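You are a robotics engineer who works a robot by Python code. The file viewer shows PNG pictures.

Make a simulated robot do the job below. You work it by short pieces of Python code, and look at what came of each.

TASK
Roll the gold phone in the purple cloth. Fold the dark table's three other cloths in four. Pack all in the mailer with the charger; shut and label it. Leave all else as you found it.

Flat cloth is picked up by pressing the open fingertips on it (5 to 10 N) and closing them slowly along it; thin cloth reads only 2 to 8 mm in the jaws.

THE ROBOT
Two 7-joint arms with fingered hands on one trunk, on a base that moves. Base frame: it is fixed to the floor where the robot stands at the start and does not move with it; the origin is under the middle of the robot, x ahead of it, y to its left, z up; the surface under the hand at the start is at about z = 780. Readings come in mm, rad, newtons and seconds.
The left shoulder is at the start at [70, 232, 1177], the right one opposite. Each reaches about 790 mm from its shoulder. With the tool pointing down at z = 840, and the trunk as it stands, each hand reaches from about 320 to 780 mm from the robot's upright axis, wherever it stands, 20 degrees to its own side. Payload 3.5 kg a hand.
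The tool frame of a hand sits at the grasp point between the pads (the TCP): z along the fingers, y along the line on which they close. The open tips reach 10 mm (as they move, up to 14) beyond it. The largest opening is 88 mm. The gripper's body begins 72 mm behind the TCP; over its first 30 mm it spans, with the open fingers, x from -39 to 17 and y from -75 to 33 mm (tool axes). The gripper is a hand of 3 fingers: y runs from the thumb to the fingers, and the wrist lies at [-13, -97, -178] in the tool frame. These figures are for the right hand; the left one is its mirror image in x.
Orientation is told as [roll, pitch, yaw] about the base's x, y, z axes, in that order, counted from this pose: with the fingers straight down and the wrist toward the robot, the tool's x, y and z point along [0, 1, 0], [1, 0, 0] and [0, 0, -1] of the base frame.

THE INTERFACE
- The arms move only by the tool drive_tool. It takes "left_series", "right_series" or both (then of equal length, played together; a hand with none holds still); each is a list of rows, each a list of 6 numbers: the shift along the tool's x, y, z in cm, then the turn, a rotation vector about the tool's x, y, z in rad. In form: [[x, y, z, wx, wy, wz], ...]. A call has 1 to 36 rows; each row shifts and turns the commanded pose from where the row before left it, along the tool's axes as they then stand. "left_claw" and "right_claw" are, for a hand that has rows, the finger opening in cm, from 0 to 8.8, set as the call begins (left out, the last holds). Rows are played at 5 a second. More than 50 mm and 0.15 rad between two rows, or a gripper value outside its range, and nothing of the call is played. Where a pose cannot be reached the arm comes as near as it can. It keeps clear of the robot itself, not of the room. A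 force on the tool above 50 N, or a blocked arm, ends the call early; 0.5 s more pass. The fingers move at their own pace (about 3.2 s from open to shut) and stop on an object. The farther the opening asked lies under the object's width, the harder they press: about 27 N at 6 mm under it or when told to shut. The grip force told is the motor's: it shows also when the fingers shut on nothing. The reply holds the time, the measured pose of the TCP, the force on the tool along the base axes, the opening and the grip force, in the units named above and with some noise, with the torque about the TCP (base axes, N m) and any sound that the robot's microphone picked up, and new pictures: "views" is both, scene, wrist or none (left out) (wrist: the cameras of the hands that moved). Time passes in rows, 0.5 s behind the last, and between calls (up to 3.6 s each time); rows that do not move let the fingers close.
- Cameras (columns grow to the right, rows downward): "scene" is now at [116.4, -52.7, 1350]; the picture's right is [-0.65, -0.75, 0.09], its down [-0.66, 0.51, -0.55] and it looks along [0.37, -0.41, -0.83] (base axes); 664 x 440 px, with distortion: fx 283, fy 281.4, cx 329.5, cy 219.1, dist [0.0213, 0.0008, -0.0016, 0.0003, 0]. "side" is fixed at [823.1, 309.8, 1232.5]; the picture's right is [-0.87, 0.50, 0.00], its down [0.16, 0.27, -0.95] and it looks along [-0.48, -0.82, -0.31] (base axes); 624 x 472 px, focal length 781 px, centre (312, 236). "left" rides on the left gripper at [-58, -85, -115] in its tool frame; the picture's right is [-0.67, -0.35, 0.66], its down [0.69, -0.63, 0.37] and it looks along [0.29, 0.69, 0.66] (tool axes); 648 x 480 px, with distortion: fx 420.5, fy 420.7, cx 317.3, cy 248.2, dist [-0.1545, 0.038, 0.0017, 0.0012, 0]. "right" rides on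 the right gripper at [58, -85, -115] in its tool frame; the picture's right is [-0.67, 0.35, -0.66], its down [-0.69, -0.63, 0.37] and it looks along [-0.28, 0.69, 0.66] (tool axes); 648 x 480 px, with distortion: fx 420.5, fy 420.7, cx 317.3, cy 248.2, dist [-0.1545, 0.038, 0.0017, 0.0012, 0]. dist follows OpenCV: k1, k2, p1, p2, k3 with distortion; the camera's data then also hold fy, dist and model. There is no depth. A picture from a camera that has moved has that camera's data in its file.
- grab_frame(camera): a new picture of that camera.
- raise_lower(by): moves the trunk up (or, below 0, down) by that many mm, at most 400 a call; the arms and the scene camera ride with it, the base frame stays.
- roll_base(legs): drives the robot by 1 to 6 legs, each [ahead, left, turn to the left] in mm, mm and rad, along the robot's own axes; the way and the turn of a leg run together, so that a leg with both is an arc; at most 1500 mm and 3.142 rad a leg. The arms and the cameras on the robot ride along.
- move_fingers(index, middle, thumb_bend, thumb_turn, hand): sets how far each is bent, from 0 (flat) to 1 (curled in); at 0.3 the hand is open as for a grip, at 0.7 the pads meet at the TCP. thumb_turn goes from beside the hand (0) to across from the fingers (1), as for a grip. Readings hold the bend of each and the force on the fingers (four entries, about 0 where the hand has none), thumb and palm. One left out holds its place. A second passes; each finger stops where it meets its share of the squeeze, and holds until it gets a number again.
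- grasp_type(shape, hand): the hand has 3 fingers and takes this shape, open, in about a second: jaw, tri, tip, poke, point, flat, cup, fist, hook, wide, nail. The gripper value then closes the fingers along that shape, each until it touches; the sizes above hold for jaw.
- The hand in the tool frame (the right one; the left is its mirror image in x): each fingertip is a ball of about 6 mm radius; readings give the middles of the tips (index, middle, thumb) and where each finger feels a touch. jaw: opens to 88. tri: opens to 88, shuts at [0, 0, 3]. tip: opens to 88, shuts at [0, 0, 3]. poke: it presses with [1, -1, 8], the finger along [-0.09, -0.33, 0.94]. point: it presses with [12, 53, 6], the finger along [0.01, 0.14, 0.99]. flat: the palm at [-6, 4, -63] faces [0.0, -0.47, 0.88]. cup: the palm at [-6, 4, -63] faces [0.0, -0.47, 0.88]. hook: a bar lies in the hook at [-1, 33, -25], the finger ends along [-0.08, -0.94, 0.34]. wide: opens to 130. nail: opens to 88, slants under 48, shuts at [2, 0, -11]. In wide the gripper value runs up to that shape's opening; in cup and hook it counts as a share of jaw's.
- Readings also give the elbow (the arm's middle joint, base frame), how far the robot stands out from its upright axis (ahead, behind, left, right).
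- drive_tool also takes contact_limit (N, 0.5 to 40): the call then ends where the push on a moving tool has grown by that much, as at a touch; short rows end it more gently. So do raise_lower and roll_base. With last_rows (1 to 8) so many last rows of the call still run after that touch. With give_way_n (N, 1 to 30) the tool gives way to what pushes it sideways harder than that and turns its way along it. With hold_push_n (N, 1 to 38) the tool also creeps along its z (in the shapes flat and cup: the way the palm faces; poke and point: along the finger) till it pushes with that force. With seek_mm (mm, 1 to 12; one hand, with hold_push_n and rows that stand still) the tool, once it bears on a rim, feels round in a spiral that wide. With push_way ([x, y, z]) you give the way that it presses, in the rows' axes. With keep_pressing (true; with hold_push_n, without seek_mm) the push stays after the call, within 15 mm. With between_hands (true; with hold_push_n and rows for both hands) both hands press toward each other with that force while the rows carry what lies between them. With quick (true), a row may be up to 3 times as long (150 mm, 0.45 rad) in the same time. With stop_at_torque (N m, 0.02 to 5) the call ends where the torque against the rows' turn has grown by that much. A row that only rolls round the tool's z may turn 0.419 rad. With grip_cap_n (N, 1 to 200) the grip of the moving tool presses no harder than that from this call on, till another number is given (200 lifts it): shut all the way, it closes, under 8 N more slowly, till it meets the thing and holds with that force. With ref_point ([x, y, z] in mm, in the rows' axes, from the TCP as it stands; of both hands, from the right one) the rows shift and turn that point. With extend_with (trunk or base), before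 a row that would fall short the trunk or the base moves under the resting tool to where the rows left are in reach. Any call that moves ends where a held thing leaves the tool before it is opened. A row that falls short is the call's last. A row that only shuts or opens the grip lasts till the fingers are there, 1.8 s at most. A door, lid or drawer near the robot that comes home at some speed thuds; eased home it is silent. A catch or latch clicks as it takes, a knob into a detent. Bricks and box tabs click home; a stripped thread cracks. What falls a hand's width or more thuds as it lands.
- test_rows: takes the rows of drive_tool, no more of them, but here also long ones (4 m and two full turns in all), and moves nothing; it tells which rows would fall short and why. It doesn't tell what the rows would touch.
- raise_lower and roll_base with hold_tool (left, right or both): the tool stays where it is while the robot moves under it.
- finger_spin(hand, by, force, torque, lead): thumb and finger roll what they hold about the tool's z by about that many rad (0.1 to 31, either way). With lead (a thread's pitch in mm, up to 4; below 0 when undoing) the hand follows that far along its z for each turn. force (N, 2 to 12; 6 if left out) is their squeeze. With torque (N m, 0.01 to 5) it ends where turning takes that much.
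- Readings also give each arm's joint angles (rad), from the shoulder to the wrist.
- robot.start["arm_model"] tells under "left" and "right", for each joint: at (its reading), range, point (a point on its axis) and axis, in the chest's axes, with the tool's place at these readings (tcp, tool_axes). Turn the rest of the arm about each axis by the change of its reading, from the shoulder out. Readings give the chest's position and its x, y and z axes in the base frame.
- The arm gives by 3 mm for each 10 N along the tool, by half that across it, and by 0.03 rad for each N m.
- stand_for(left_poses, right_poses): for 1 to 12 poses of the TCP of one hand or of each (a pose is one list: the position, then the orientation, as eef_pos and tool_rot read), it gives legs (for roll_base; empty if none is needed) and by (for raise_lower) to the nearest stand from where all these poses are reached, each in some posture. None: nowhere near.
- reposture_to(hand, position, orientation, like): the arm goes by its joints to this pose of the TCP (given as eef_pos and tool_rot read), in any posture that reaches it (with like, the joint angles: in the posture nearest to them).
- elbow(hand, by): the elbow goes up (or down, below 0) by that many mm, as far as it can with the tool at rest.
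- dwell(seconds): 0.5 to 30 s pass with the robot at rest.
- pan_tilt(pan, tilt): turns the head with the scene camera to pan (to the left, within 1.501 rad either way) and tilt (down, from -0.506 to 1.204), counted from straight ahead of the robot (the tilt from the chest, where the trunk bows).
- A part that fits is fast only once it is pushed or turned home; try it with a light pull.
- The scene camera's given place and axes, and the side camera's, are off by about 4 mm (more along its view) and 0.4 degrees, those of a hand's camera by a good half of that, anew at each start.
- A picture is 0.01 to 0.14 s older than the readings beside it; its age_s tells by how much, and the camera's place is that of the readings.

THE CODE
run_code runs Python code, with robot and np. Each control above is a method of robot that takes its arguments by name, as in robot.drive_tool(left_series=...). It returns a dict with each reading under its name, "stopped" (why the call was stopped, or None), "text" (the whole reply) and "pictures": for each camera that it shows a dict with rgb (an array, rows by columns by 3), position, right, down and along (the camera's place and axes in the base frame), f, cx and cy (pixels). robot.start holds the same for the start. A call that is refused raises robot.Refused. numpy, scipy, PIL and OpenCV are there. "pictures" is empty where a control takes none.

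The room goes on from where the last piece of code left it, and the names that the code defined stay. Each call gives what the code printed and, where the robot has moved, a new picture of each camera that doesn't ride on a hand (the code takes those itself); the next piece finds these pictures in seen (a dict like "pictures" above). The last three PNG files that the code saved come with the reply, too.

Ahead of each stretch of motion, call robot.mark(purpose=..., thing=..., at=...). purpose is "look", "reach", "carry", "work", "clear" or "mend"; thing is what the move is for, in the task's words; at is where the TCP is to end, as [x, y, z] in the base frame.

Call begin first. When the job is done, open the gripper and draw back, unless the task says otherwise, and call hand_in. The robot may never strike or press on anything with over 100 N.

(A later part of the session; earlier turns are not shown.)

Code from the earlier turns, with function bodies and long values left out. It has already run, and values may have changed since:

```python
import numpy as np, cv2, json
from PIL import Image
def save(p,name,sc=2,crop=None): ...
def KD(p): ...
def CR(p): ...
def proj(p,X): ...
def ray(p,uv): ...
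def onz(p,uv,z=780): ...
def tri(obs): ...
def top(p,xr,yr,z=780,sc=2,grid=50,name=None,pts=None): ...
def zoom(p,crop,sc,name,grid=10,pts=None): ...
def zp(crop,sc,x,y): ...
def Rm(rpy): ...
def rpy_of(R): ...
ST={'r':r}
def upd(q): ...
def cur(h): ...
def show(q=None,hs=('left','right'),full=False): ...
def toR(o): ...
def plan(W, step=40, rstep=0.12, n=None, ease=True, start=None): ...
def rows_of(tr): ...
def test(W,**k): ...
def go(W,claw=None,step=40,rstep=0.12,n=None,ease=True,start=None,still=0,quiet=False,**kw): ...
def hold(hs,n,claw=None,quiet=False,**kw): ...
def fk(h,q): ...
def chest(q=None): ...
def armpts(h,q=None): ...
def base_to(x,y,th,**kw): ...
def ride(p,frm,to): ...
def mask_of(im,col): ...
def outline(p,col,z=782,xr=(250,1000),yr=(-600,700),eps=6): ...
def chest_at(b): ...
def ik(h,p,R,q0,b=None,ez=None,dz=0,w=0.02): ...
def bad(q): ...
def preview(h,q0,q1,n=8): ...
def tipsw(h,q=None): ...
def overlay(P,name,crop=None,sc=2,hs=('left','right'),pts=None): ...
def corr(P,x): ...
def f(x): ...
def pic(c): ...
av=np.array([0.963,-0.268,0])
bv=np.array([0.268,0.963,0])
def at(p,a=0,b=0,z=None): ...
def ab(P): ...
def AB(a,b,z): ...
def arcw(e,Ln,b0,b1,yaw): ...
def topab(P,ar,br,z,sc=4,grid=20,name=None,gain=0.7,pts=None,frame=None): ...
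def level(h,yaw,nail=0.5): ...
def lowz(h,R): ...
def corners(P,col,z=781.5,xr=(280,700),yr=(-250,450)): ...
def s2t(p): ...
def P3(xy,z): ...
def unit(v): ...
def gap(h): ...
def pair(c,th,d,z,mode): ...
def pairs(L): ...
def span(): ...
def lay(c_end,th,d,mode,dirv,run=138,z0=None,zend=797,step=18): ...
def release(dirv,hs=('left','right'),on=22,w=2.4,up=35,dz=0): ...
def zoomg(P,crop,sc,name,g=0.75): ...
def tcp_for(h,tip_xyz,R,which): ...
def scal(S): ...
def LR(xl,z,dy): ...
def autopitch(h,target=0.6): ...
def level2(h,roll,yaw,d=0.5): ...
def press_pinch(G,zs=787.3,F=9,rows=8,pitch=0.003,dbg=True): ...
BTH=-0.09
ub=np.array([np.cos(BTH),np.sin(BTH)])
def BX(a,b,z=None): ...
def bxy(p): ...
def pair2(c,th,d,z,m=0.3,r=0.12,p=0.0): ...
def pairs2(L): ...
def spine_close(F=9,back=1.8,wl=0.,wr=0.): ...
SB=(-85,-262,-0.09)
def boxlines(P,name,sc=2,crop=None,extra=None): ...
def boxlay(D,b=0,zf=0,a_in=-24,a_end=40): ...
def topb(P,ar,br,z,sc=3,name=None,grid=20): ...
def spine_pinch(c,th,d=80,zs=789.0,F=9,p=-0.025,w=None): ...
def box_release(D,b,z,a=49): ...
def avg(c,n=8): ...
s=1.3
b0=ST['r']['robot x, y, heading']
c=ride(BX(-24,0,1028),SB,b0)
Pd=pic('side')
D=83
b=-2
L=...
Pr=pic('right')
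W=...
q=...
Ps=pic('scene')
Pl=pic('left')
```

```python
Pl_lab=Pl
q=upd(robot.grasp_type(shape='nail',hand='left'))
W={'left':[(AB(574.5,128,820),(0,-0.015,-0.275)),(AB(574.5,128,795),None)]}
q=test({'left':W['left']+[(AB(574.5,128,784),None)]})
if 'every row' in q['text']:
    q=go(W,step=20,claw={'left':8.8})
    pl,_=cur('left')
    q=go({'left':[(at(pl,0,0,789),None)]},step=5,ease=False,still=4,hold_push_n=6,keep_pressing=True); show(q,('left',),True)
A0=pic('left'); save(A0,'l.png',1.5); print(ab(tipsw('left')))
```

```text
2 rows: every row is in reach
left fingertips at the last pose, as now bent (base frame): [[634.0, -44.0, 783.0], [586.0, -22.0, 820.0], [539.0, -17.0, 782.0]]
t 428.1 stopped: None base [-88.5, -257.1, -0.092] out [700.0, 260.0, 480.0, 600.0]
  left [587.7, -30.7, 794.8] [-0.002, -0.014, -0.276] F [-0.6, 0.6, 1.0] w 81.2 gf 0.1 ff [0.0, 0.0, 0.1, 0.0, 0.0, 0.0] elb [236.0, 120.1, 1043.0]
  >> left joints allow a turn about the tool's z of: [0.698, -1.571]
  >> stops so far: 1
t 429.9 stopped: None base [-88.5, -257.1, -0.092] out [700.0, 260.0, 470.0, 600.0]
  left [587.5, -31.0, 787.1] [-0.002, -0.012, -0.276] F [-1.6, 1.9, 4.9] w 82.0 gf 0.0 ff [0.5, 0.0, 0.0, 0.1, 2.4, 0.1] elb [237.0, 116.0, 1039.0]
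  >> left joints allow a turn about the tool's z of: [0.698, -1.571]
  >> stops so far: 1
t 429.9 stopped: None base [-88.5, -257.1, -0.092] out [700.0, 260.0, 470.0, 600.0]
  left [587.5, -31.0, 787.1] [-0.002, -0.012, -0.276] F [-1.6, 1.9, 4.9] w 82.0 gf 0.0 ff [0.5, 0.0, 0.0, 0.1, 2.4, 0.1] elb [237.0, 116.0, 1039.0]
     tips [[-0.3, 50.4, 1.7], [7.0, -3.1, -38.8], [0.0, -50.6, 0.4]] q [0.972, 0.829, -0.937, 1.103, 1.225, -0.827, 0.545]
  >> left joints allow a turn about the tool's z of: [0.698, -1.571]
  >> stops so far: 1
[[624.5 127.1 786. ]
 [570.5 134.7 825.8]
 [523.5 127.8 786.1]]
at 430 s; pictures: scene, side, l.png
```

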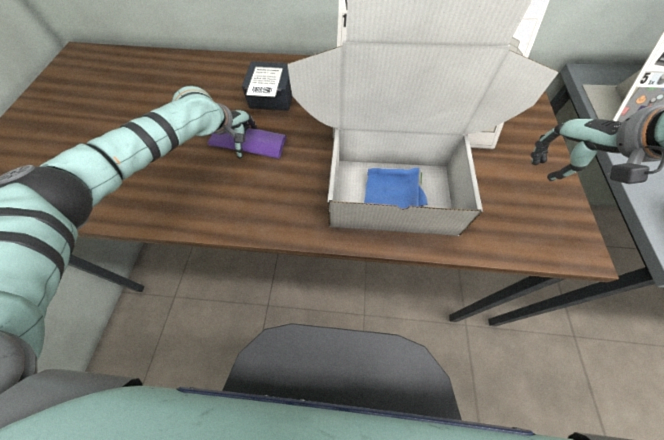

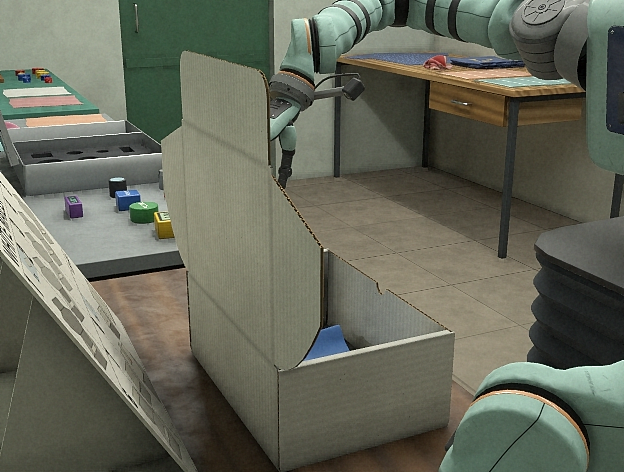

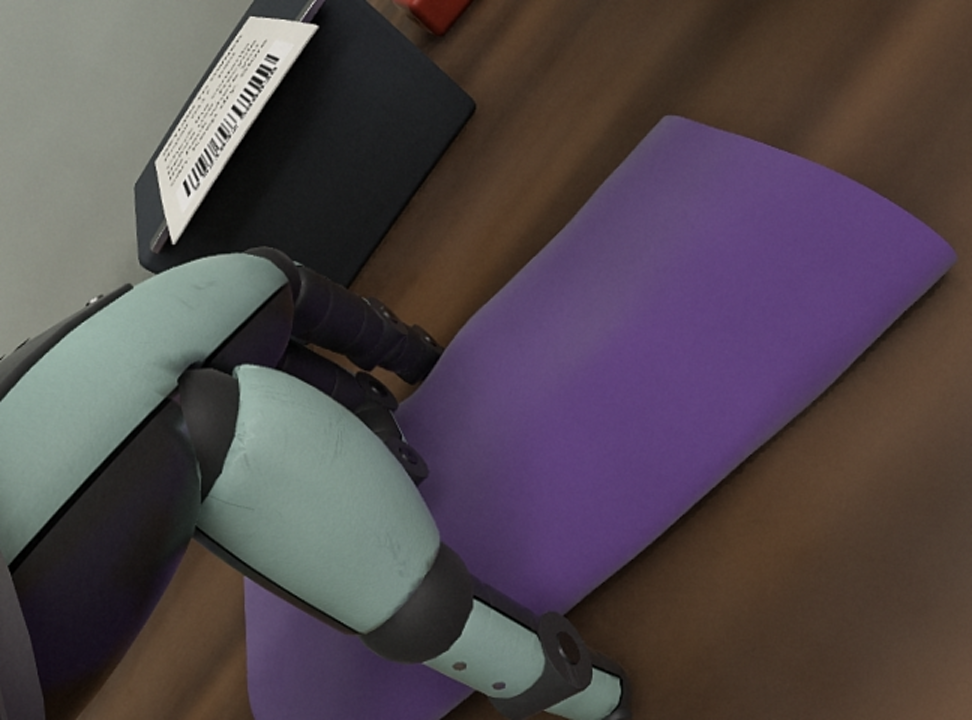

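```python
robot.mark(purpose='carry',thing='gold phone rolled in the purple cloth',at=[585,-31,815])
q=hold(('left',),8,claw={'left':5.5},hold_push_n=6,grip_cap_n=8)
A1=pic('left'); save(A1,'c.png',1.3)
pl,_=cur('left')
q=go({'left':[(pl+[0,0,28],None)]},step=7,ease=False,still=2); show(q,('left',),True)
A=pic('left'); save(A,'l.png',1.3); save(pic('scene'),'s.png',6,(190,80,310,180))
```

```text
t 433.1 stopped: None base [-88.5, -257.1, -0.092] out [700.0, 260.0, 470.0, 600.0]
  left [587.3, -31.2, 784.0] [-0.002, -0.017, -0.276] F [-0.6, 0.0, 7.0] w 62.0 gf 7.8 ff [3.5, 0.1, 0.0, 0.0, 3.9, 0.0] elb [236.0, 115.0, 1037.0]
     tips [[1.6, 44.7, -2.0], [6.8, -2.1, -48.9], [-0.7, -33.8, -5.1]] q [0.967, 0.822, -0.935, 1.094, 1.218, -0.812, 0.538]
  >> left joints allow a turn about the tool's z of: [0.698, -1.571]
  >> stops so far: 1
t 434.3 stopped: None base [-88.5, -257.1, -0.092] out [700.0, 260.0, 480.0, 600.0]
  left [587.5, -30.7, 809.9] [-0.002, -0.012, -0.276] F [-0.3, -1.2, -1.0] w 62.0 gf 8.2 ff [0.3, 0.1, 0.0, 0.0, 1.0, 0.0] elb [236.0, 125.0, 1049.0]
  >> left joints allow a turn about the tool's z of: [0.873, -1.571]
  >> stops so far: 1
t 434.3 stopped: None base [-88.5, -257.1, -0.092] out [700.0, 260.0, 480.0, 600.0]
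  left [587.5, -30.7, 809.9] [-0.002, -0.012, -0.276] F [-0.3, -1.2, -1.0] w 62.0 gf 8.2 ff [0.3, 0.1, 0.0, 0.0, 1.0, 0.0] elb [236.0, 125.0, 1049.0]
     tips [[1.6, 44.7, -2.0], [6.8, -2.1, -48.9], [-0.7, -33.8, -5.1]] q [0.986, 0.869, -0.922, 1.171, 1.244, -0.885, 0.586]
  >> left joints allow a turn about the tool's z of: [0.873, -1.571]
  >> stops so far: 1
at 434 s; pictures: scene, side, c.png, l.png, s.png
```

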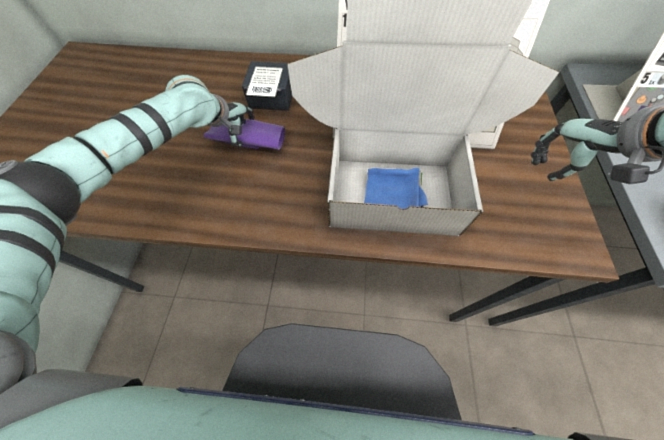

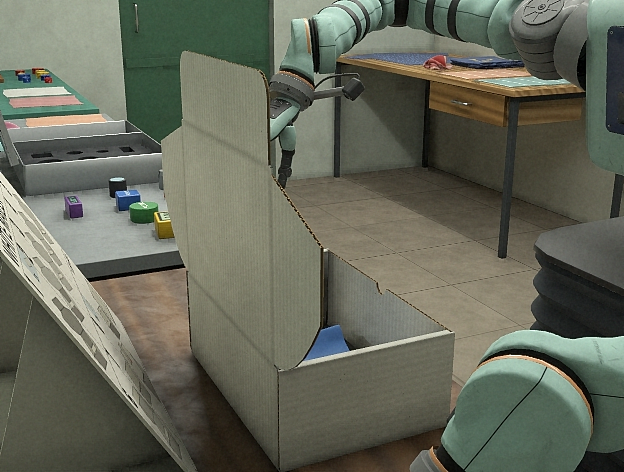

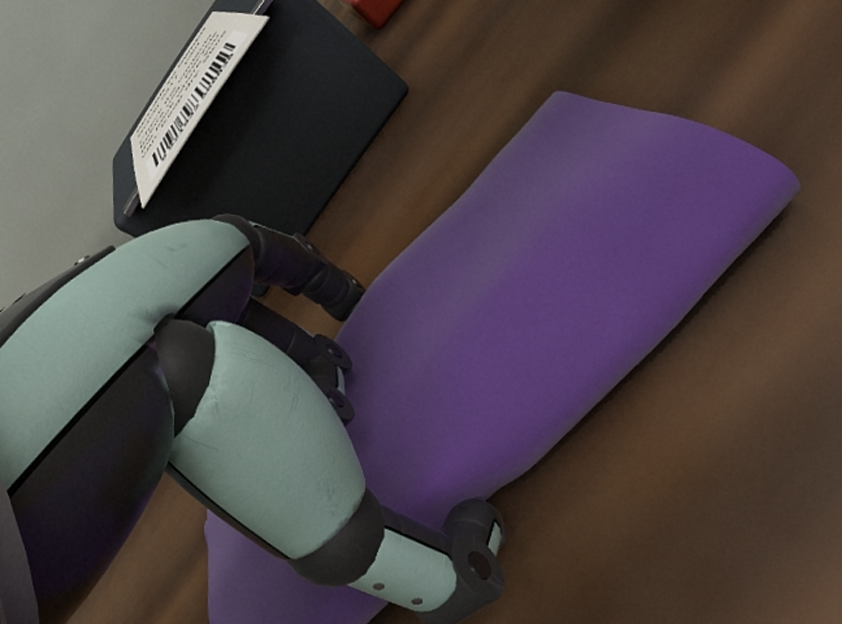

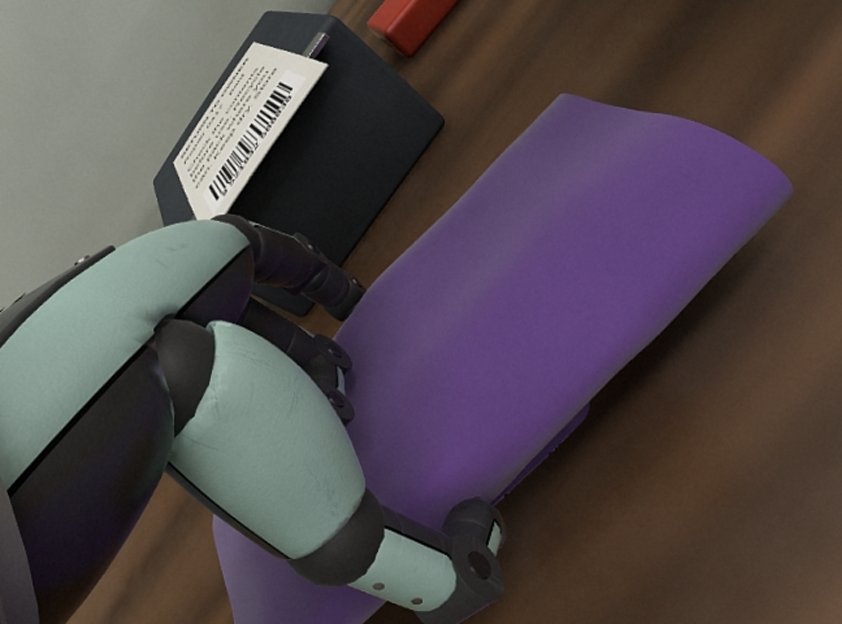

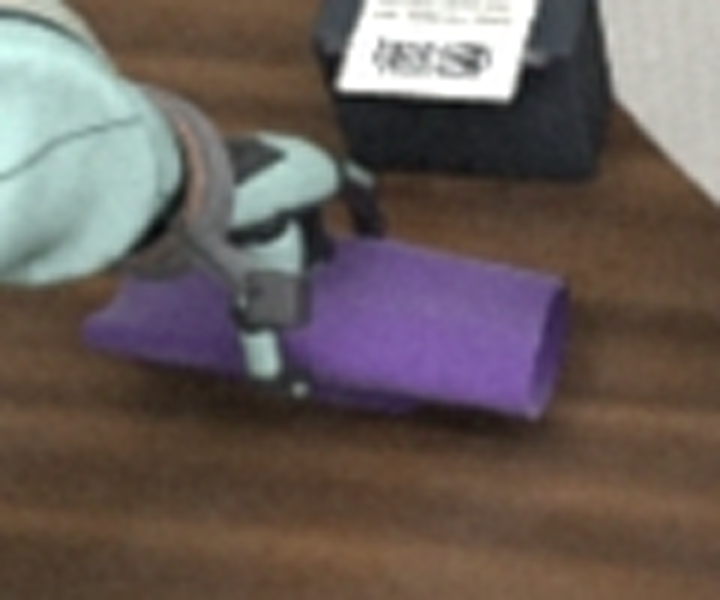

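```python
robot.mark(purpose='carry',thing='gold phone rolled in the purple cloth',at=list(BX(-20,0,975)))
W={'left':[((545,-28,850),(0,-0.015,-0.24)),((455,-50,930),(0,-0.015,-0.15)),((420,-120,975),(0,-0.015,-0.11))]}
q=test(W)
if 'every row' in q['text']: q=go(W,step=17)
show(q,('left',),True)
A=pic('left'); save(A,'l.png',1.3); Pd=pic('side'); zoom(Pd,(360,150,624,472),3,'d.png'); save(pic('scene'),'s.png',5,(170,60,340,220))
```

```text
9 rows: every row is in reach
left fingertips at the last pose, as now bent (base frame): [[464.0, -125.0, 977.0], [417.0, -114.0, 1023.0], [386.0, -118.0, 979.0]]
t 438.7 stopped: None base [-88.5, -257.1, -0.092] out [550.0, 260.0, 520.0, 600.0]
  left [420.1, -121.3, 974.5] [0.003, -0.017, -0.106] F [-1.4, 0.0, -0.2] w 62.0 gf 8.4 ff [0.4, 0.0, 0.1, 0.1, 1.1, 0.0] elb [225.0, 172.0, 1126.0]
  >> left joints allow a turn about the tool's z of: [2.443, -0.873]
  >> stops so far: 1
t 438.7 stopped: None base [-88.5, -257.1, -0.092] out [550.0, 260.0, 520.0, 600.0]
  left [420.1, -121.3, 974.5] [0.003, -0.017, -0.106] F [-1.4, 0.0, -0.2] w 62.0 gf 8.4 ff [0.4, 0.0, 0.1, 0.1, 1.1, 0.0] elb [225.0, 172.0, 1126.0]
     tips [[-0.4, 44.8, -2.9], [6.8, -2.1, -48.9], [-0.7, -33.8, -5.1]] q [1.127, 1.14, -0.906, 2.183, 1.391, -1.742, 1.772]
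  >> left joints allow a turn about the tool's z of: [2.443, -0.873]
  >> stops so far: 1
at 439 s; pictures: scene, side, l.png, d.png, s.png
```

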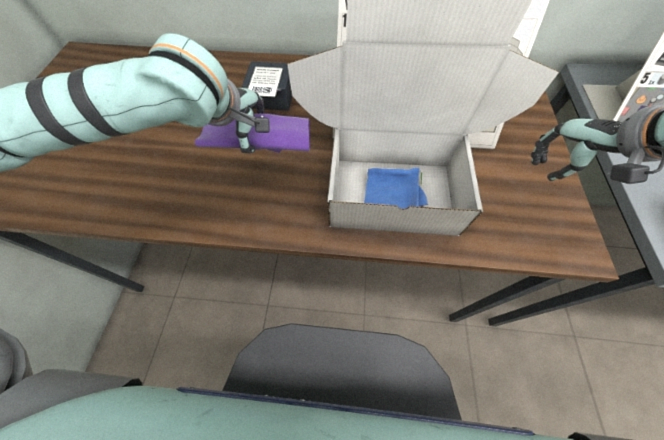

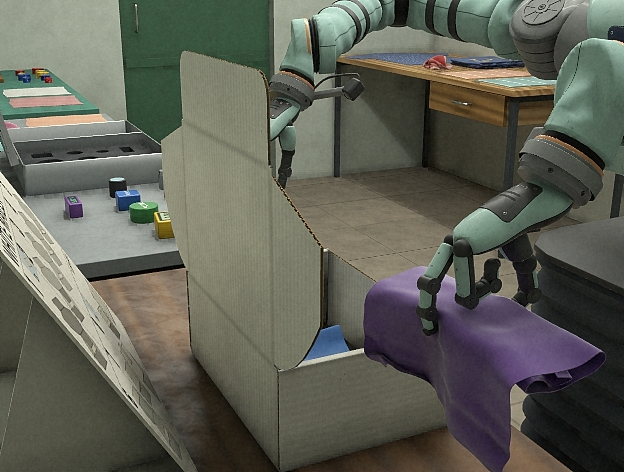

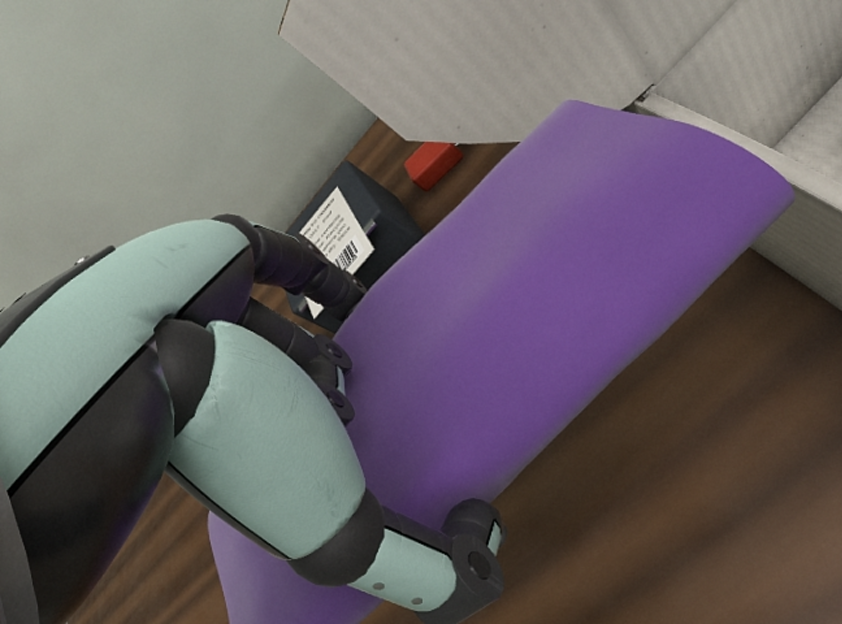

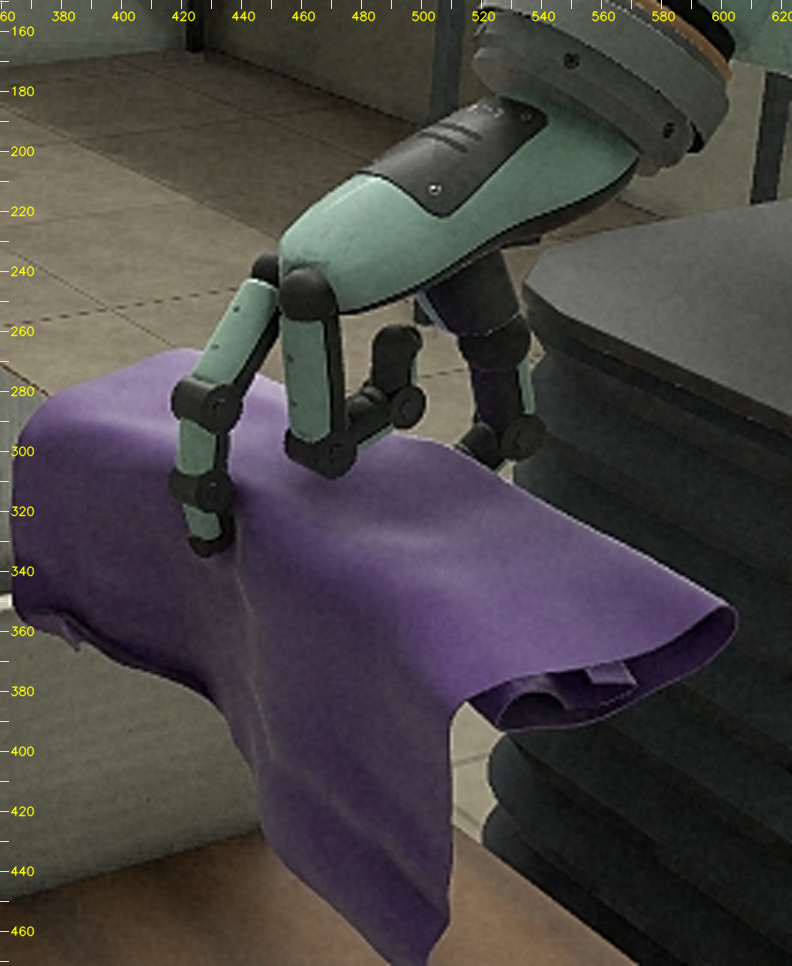

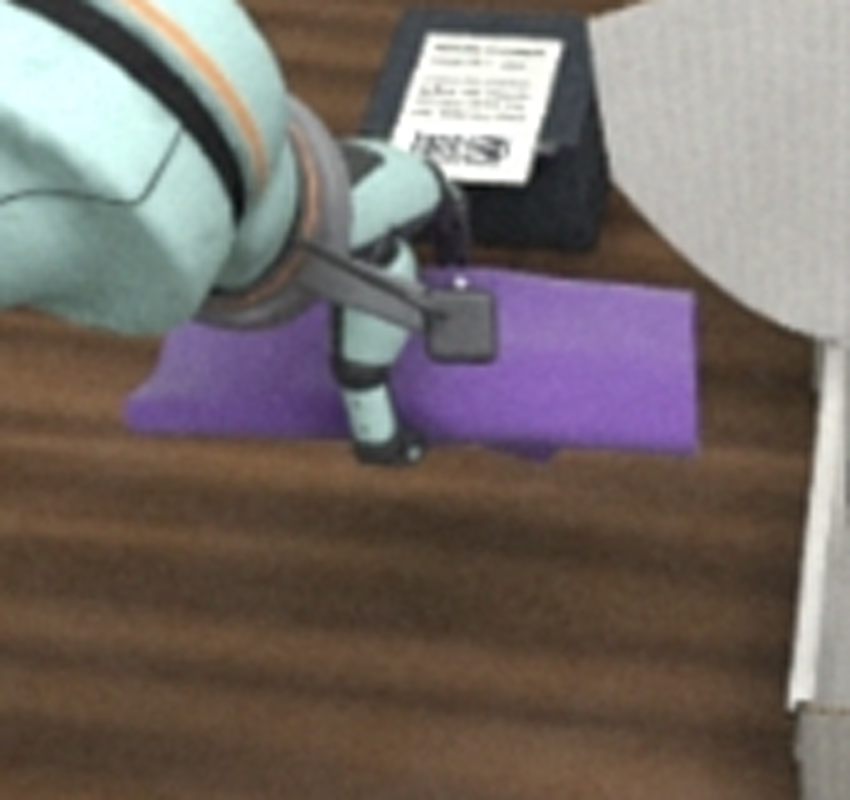

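```python
robot.mark(purpose='carry',thing='gold phone rolled in the purple cloth',at=list(BX(20,0,803)))
o=(0,-0.015,BTH)
W={'left':[(BX(-20,170,992),o),(BX(-28,25,985),o),(BX(-32,0,940),o),(BX(-32,0,900),o)]}
q=test(W)
if 'every row' in q['text']: q=go(W,step=18)
show(q,('left',),True)
A=pic('left'); save(A,'l.png',1.3); Pd=pic('side'); zoom(Pd,(260,150,480,400),4,'d.png'); save(pic('scene'),'s.png',5,(310,80,510,250))
```

```text
11 rows: every row is in reach
left fingertips at the last pose, as now bent (base frame): [[429.0, -405.0, 902.0], [382.0, -393.0, 949.0], [350.0, -399.0, 904.0]]
t 444.5 stopped: None base [-88.5, -257.1, -0.092] out [540.0, 260.0, 300.0, 600.0]
  left [383.9, -400.2, 899.5] [-0.004, -0.014, -0.089] F [-0.4, -0.3, -1.5] w 62.0 gf 8.3 ff [0.4, 0.0, 0.1, 0.0, 1.1, 0.1] elb [291.0, -89.0, 1088.0]
  >> left joints allow a turn about the tool's z of: [2.618, -0.698]
  >> stops so far: 1
t 444.5 stopped: None base [-88.5, -257.1, -0.092] out [540.0, 260.0, 300.0, 600.0]
  left [383.9, -400.2, 899.5] [-0.004, -0.014, -0.089] F [-0.4, -0.3, -1.5] w 62.0 gf 8.3 ff [0.4, 0.0, 0.1, 0.0, 1.1, 0.1] elb [291.0, -89.0, 1088.0]
     tips [[-0.4, 44.8, -2.9], [6.8, -2.1, -48.9], [-0.7, -33.8, -5.1]] q [1.431, 0.253, -1.288, 1.599, 1.26, -1.932, 2.232]
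  >> left joints allow a turn about the tool's z of: [2.618, -0.698]
  >> stops so far: 1
at 445 s; pictures: scene, side, l.png, d.png, s.png
```

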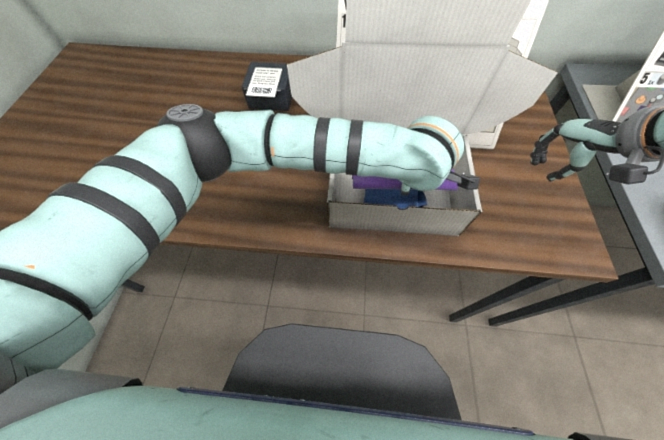

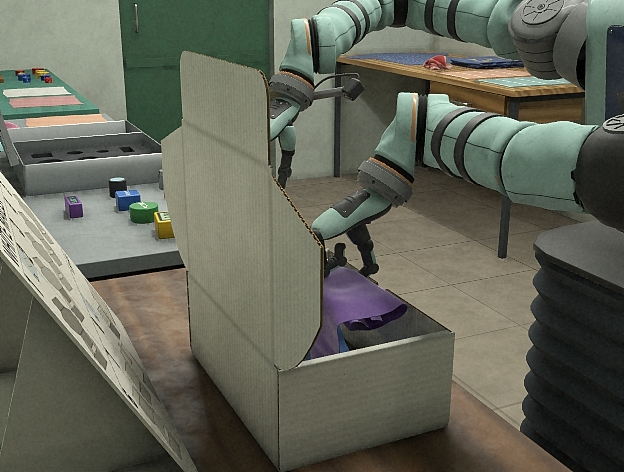

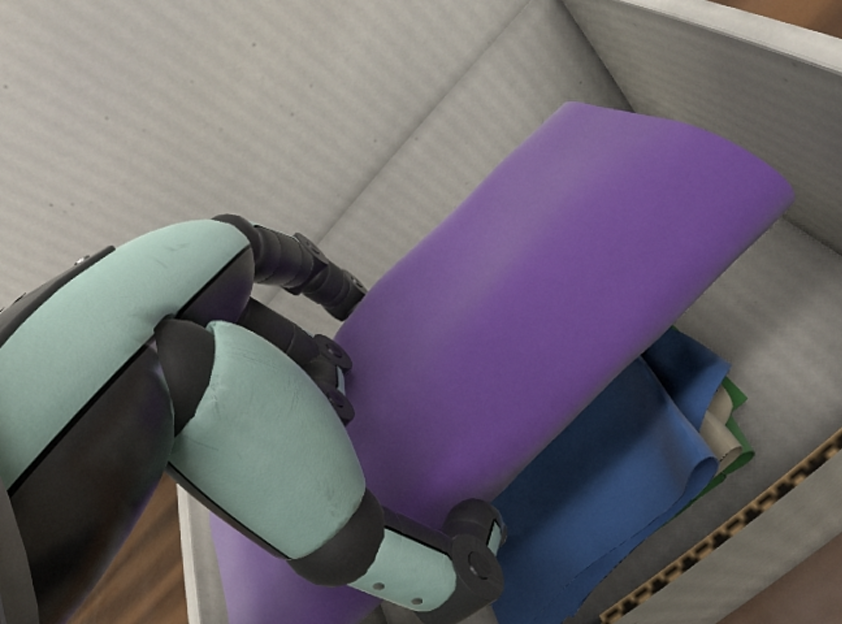

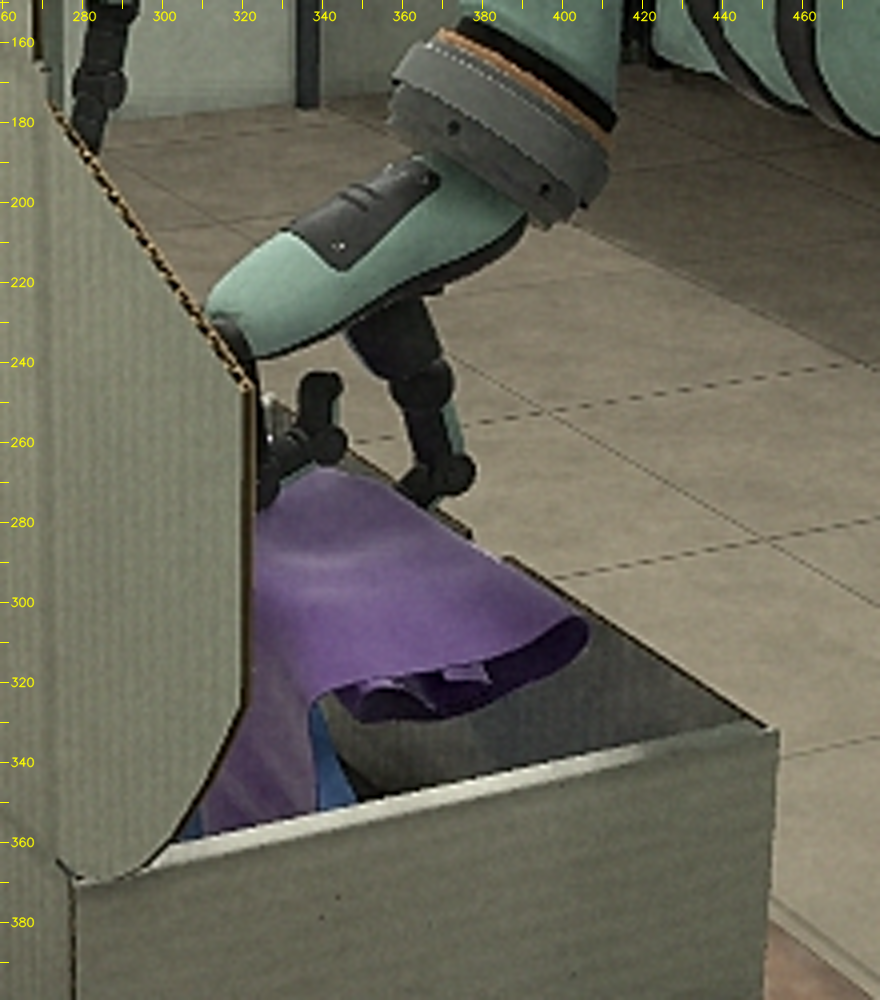

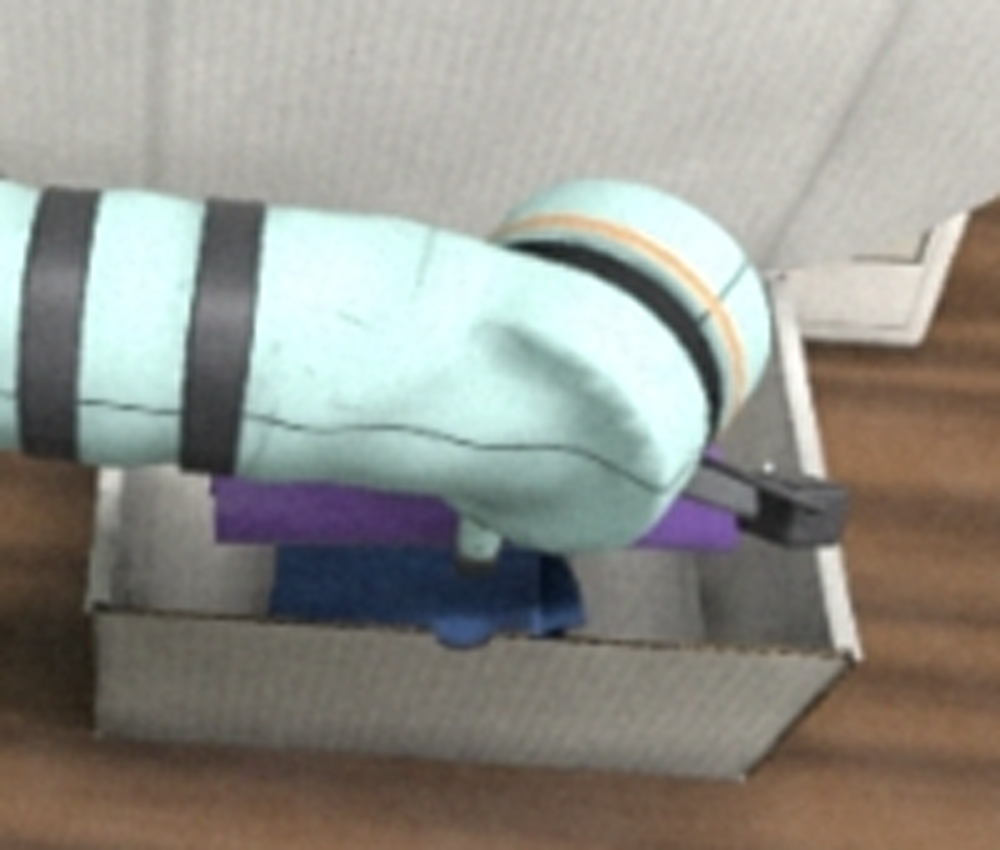

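```python
W={'left':[(BX(-31,0,880),o),(BX(-14,0,856),o),(BX(8,0,830),o),(BX(20,0,814),o)]}
q=test({'left':W['left']+[(BX(20,0,798),o)]})
if 'every row' in q['text']:
    q=go(W,step=11)
    q=go({'left':[(BX(20,0,800),o)]},step=3,ease=False,contact_limit=5); show(q,('left',),True)
A=pic('left'); save(A,'l.png',1.3); Pd=pic('side'); zoom(Pd,(260,200,480,400),4,'d.png'); save(pic('scene'),'s.png',5,(310,80,510,250))
```

```text
4 rows: every row is in reach
left fingertips at the last pose, as now bent (base frame): [[481.0, -410.0, 801.0], [434.0, -399.0, 847.0], [402.0, -404.0, 803.0]]
t 447.3 stopped: None base [-88.5, -257.1, -0.092] out [590.0, 260.0, 300.0, 600.0]
  left [435.7, -406.1, 814.6] [0.003, -0.016, -0.091] F [-1.4, 0.5, 0.5] w 62.0 gf 8.1 ff [0.4, 0.0, 0.1, 0.0, 1.1, 0.0] elb [274.0, -108.0, 1053.0]
  >> left joints allow a turn about the tool's z of: [1.92, -0.698]
  >> stops so far: 1
t 448.9 stopped: None base [-88.5, -257.1, -0.092] out [590.0, 260.0, 300.0, 600.0]
  left [436.2, -405.0, 800.0] [0.003, -0.017, -0.089] F [1.7, 0.6, 1.1] w 62.0 gf 8.2 ff [0.3, 0.1, 0.0, 0.0, 0.9, 0.0] elb [270.0, -110.0, 1046.0]
  >> left joints allow a turn about the tool's z of: [1.047, -0.698]
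  >> stops so far: 1
t 448.9 stopped: None base [-88.5, -257.1, -0.092] out [590.0, 260.0, 300.0, 600.0]
  left [436.2, -405.0, 800.0] [0.003, -0.017, -0.089] F [1.7, 0.6, 1.1] w 62.0 gf 8.2 ff [0.3, 0.1, 0.0, 0.0, 0.9, 0.0] elb [270.0, -110.0, 1046.0]
     tips [[-0.4, 44.8, -2.9], [6.8, -2.1, -48.9], [-0.7, -33.8, -5.1]] q [1.321, 0.138, -1.381, 1.201, 0.965, -1.517, 1.962]
  >> left joints allow a turn about the tool's z of: [1.047, -0.698]
  >> stops so far: 1
at 449 s; pictures: scene, side, l.png, d.png, s.png
```

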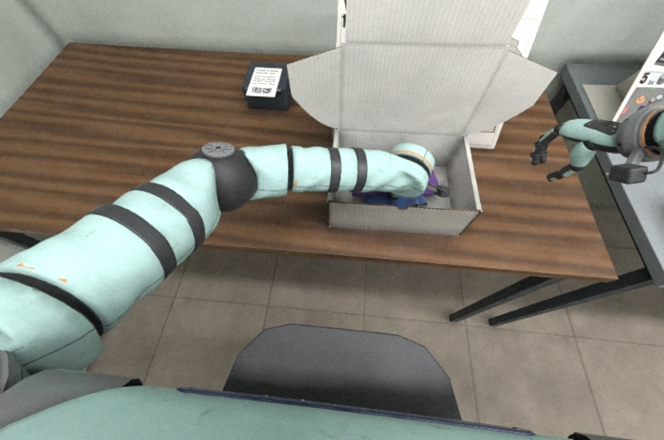

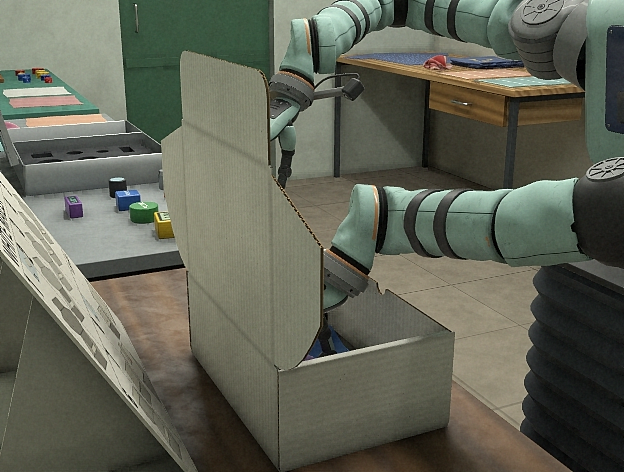

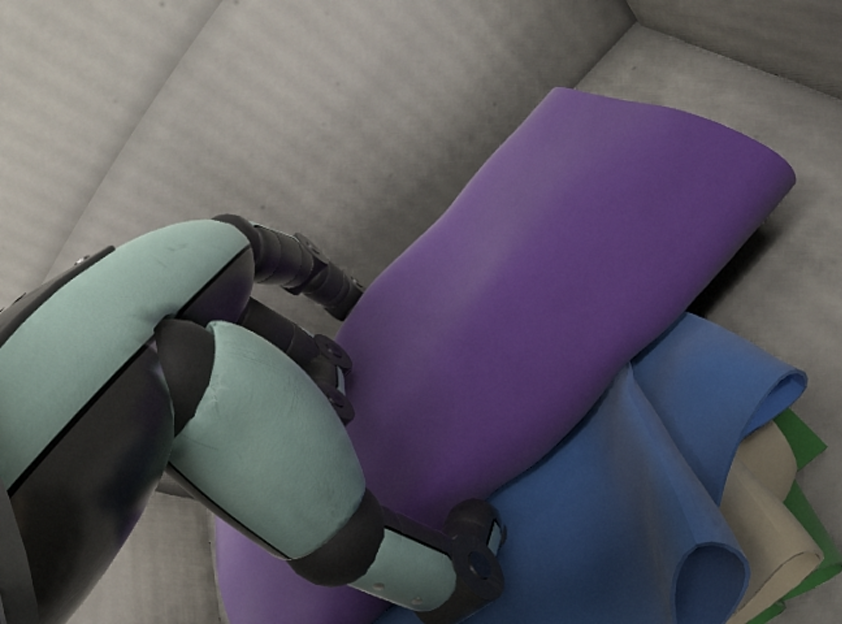

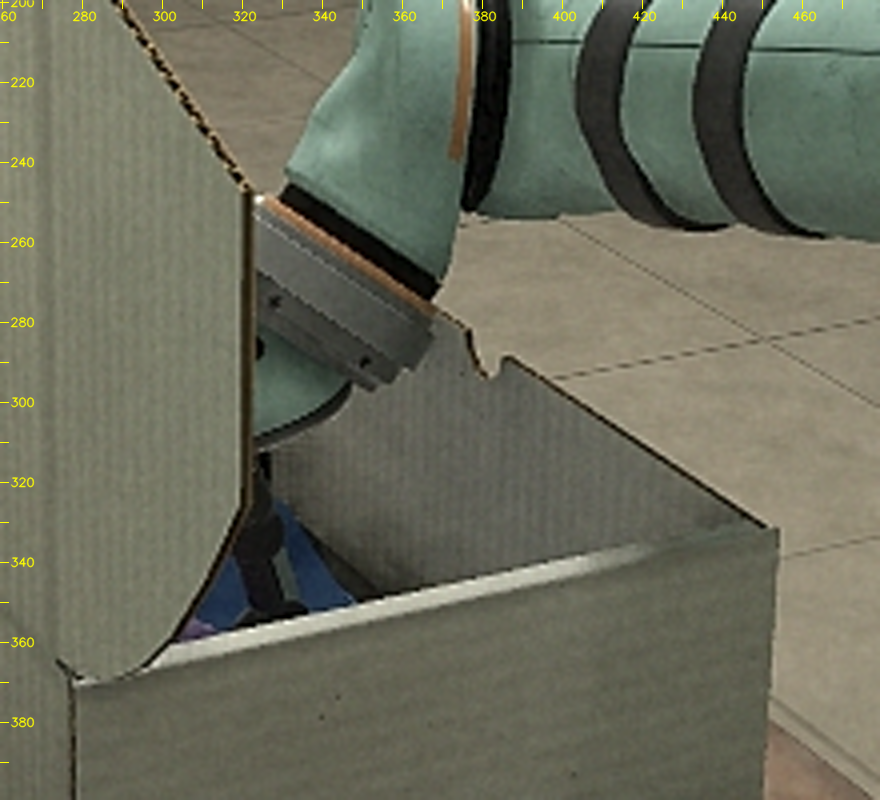

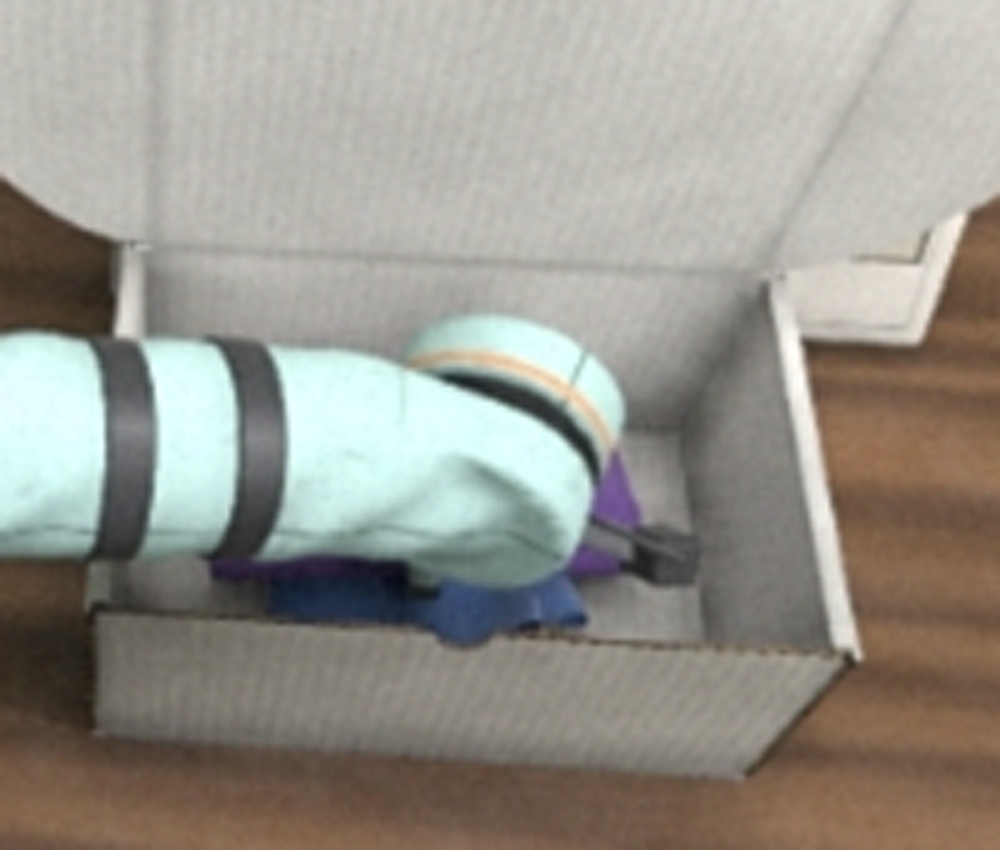

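```python
q=go({'left':[(BX(20,0,794),o)]},step=3,ease=False,contact_limit=5); show(q,('left',),True)
robot.mark(purpose='clear',thing='gold phone rolled in the purple cloth',at=list(BX(5,10,925)))
pl,_=cur('left')
q=go({'left':[(P3(pl[:2]+ub*3,pl[2]+8),None)]},n=5,ease=False,claw={'left':8.8},grip_cap_n=200); show(q,('left',),True)
A=pic('left'); save(A,'c.png',1.3)
pl,_=cur('left')
W={'left':[(pl+[0,0,40],None),(BX(8,20,925),o)]}
q=test(W)
if 'every row' in q['text']: q=go(W,step=30)
A=pic('left'); save(A,'l.png',1.3); save(pic('scene'),'s.png',5,(310,80,510,250))
```

```text
t 450.0 stopped: None base [-88.5, -257.1, -0.092] out [590.0, 260.0, 300.0, 600.0]
  left [436.0, -406.2, 794.4] [0.004, -0.017, -0.091] F [-0.1, 0.4, 1.9] w 62.0 gf 7.7 ff [0.4, 0.0, 0.0, 0.1, 0.9, 0.1] elb [269.0, -112.0, 1043.0]
  >> left joints allow a turn about the tool's z of: [1.047, -0.698]
  >> stops so far: 1
t 450.0 stopped: None base [-88.5, -257.1, -0.092] out [590.0, 260.0, 300.0, 600.0]
  left [436.0, -406.2, 794.4] [0.004, -0.017, -0.091] F [-0.1, 0.4, 1.9] w 62.0 gf 7.7 ff [0.4, 0.0, 0.0, 0.1, 0.9, 0.1] elb [269.0, -112.0, 1043.0]
     tips [[-0.4, 44.8, -2.9], [6.8, -2.1, -48.9], [-0.7, -33.8, -5.1]] q [1.314, 0.126, -1.386, 1.182, 0.951, -1.499, 1.955]
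  >> left joints allow a turn about the tool's z of: [1.047, -0.698]
  >> stops so far: 1
t 451.6 stopped: None base [-88.5, -257.1, -0.092] out [590.0, 260.0, 300.0, 600.0]
  left [439.1, -406.2, 802.1] [0.004, -0.017, -0.091] F [-1.9, 1.3, 1.3] w 88.0 gf 0.1 ff [0.1, 0.0, 0.0, 0.0, 0.1, 0.0] elb [270.0, -112.0, 1047.0]
  >> left joints allow a turn about the tool's z of: [1.047, -0.698]
  >> stops so far: 1
t 451.6 stopped: None base [-88.5, -257.1, -0.092] out [590.0, 260.0, 300.0, 600.0]
  left [439.1, -406.2, 802.1] [0.004, -0.017, -0.091] F [-1.9, 1.3, 1.3] w 88.0 gf 0.1 ff [0.1, 0.0, 0.0, 0.0, 0.1, 0.0] elb [270.0, -112.0, 1047.0]
     tips [[-1.0, 50.0, 2.3], [7.6, -3.0, -41.0], [-0.7, -50.6, 1.3]] q [1.325, 0.133, -1.372, 1.187, 0.967, -1.511, 1.948]
  >> left joints allow a turn about the tool's z of: [1.047, -0.698]
  >> stops so far: 1
4 rows: every row is in reach
left fingertips at the last pose, as now bent (base frame): [[476.0, -390.0, 923.0], [424.0, -377.0, 965.0], [376.0, -380.0, 923.0]]
t 453.2 stopped: None base [-88.5, -257.1, -0.092] out [580.0, 260.0, 300.0, 600.0]
  left [426.1, -384.5, 925.3] [-0.002, -0.012, -0.091] F [-1.6, 0.8, 1.6] w 88.0 gf 0.0 ff [0.0, 0.0, 0.0, 0.0, 0.0, 0.1] elb [299.0, -74.0, 1104.0]
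  >> left joints allow a turn about the tool's z of: [2.269, -1.047]
  >> stops so far: 1
at 453 s; pictures: scene, side, c.png, l.png, s.png
```

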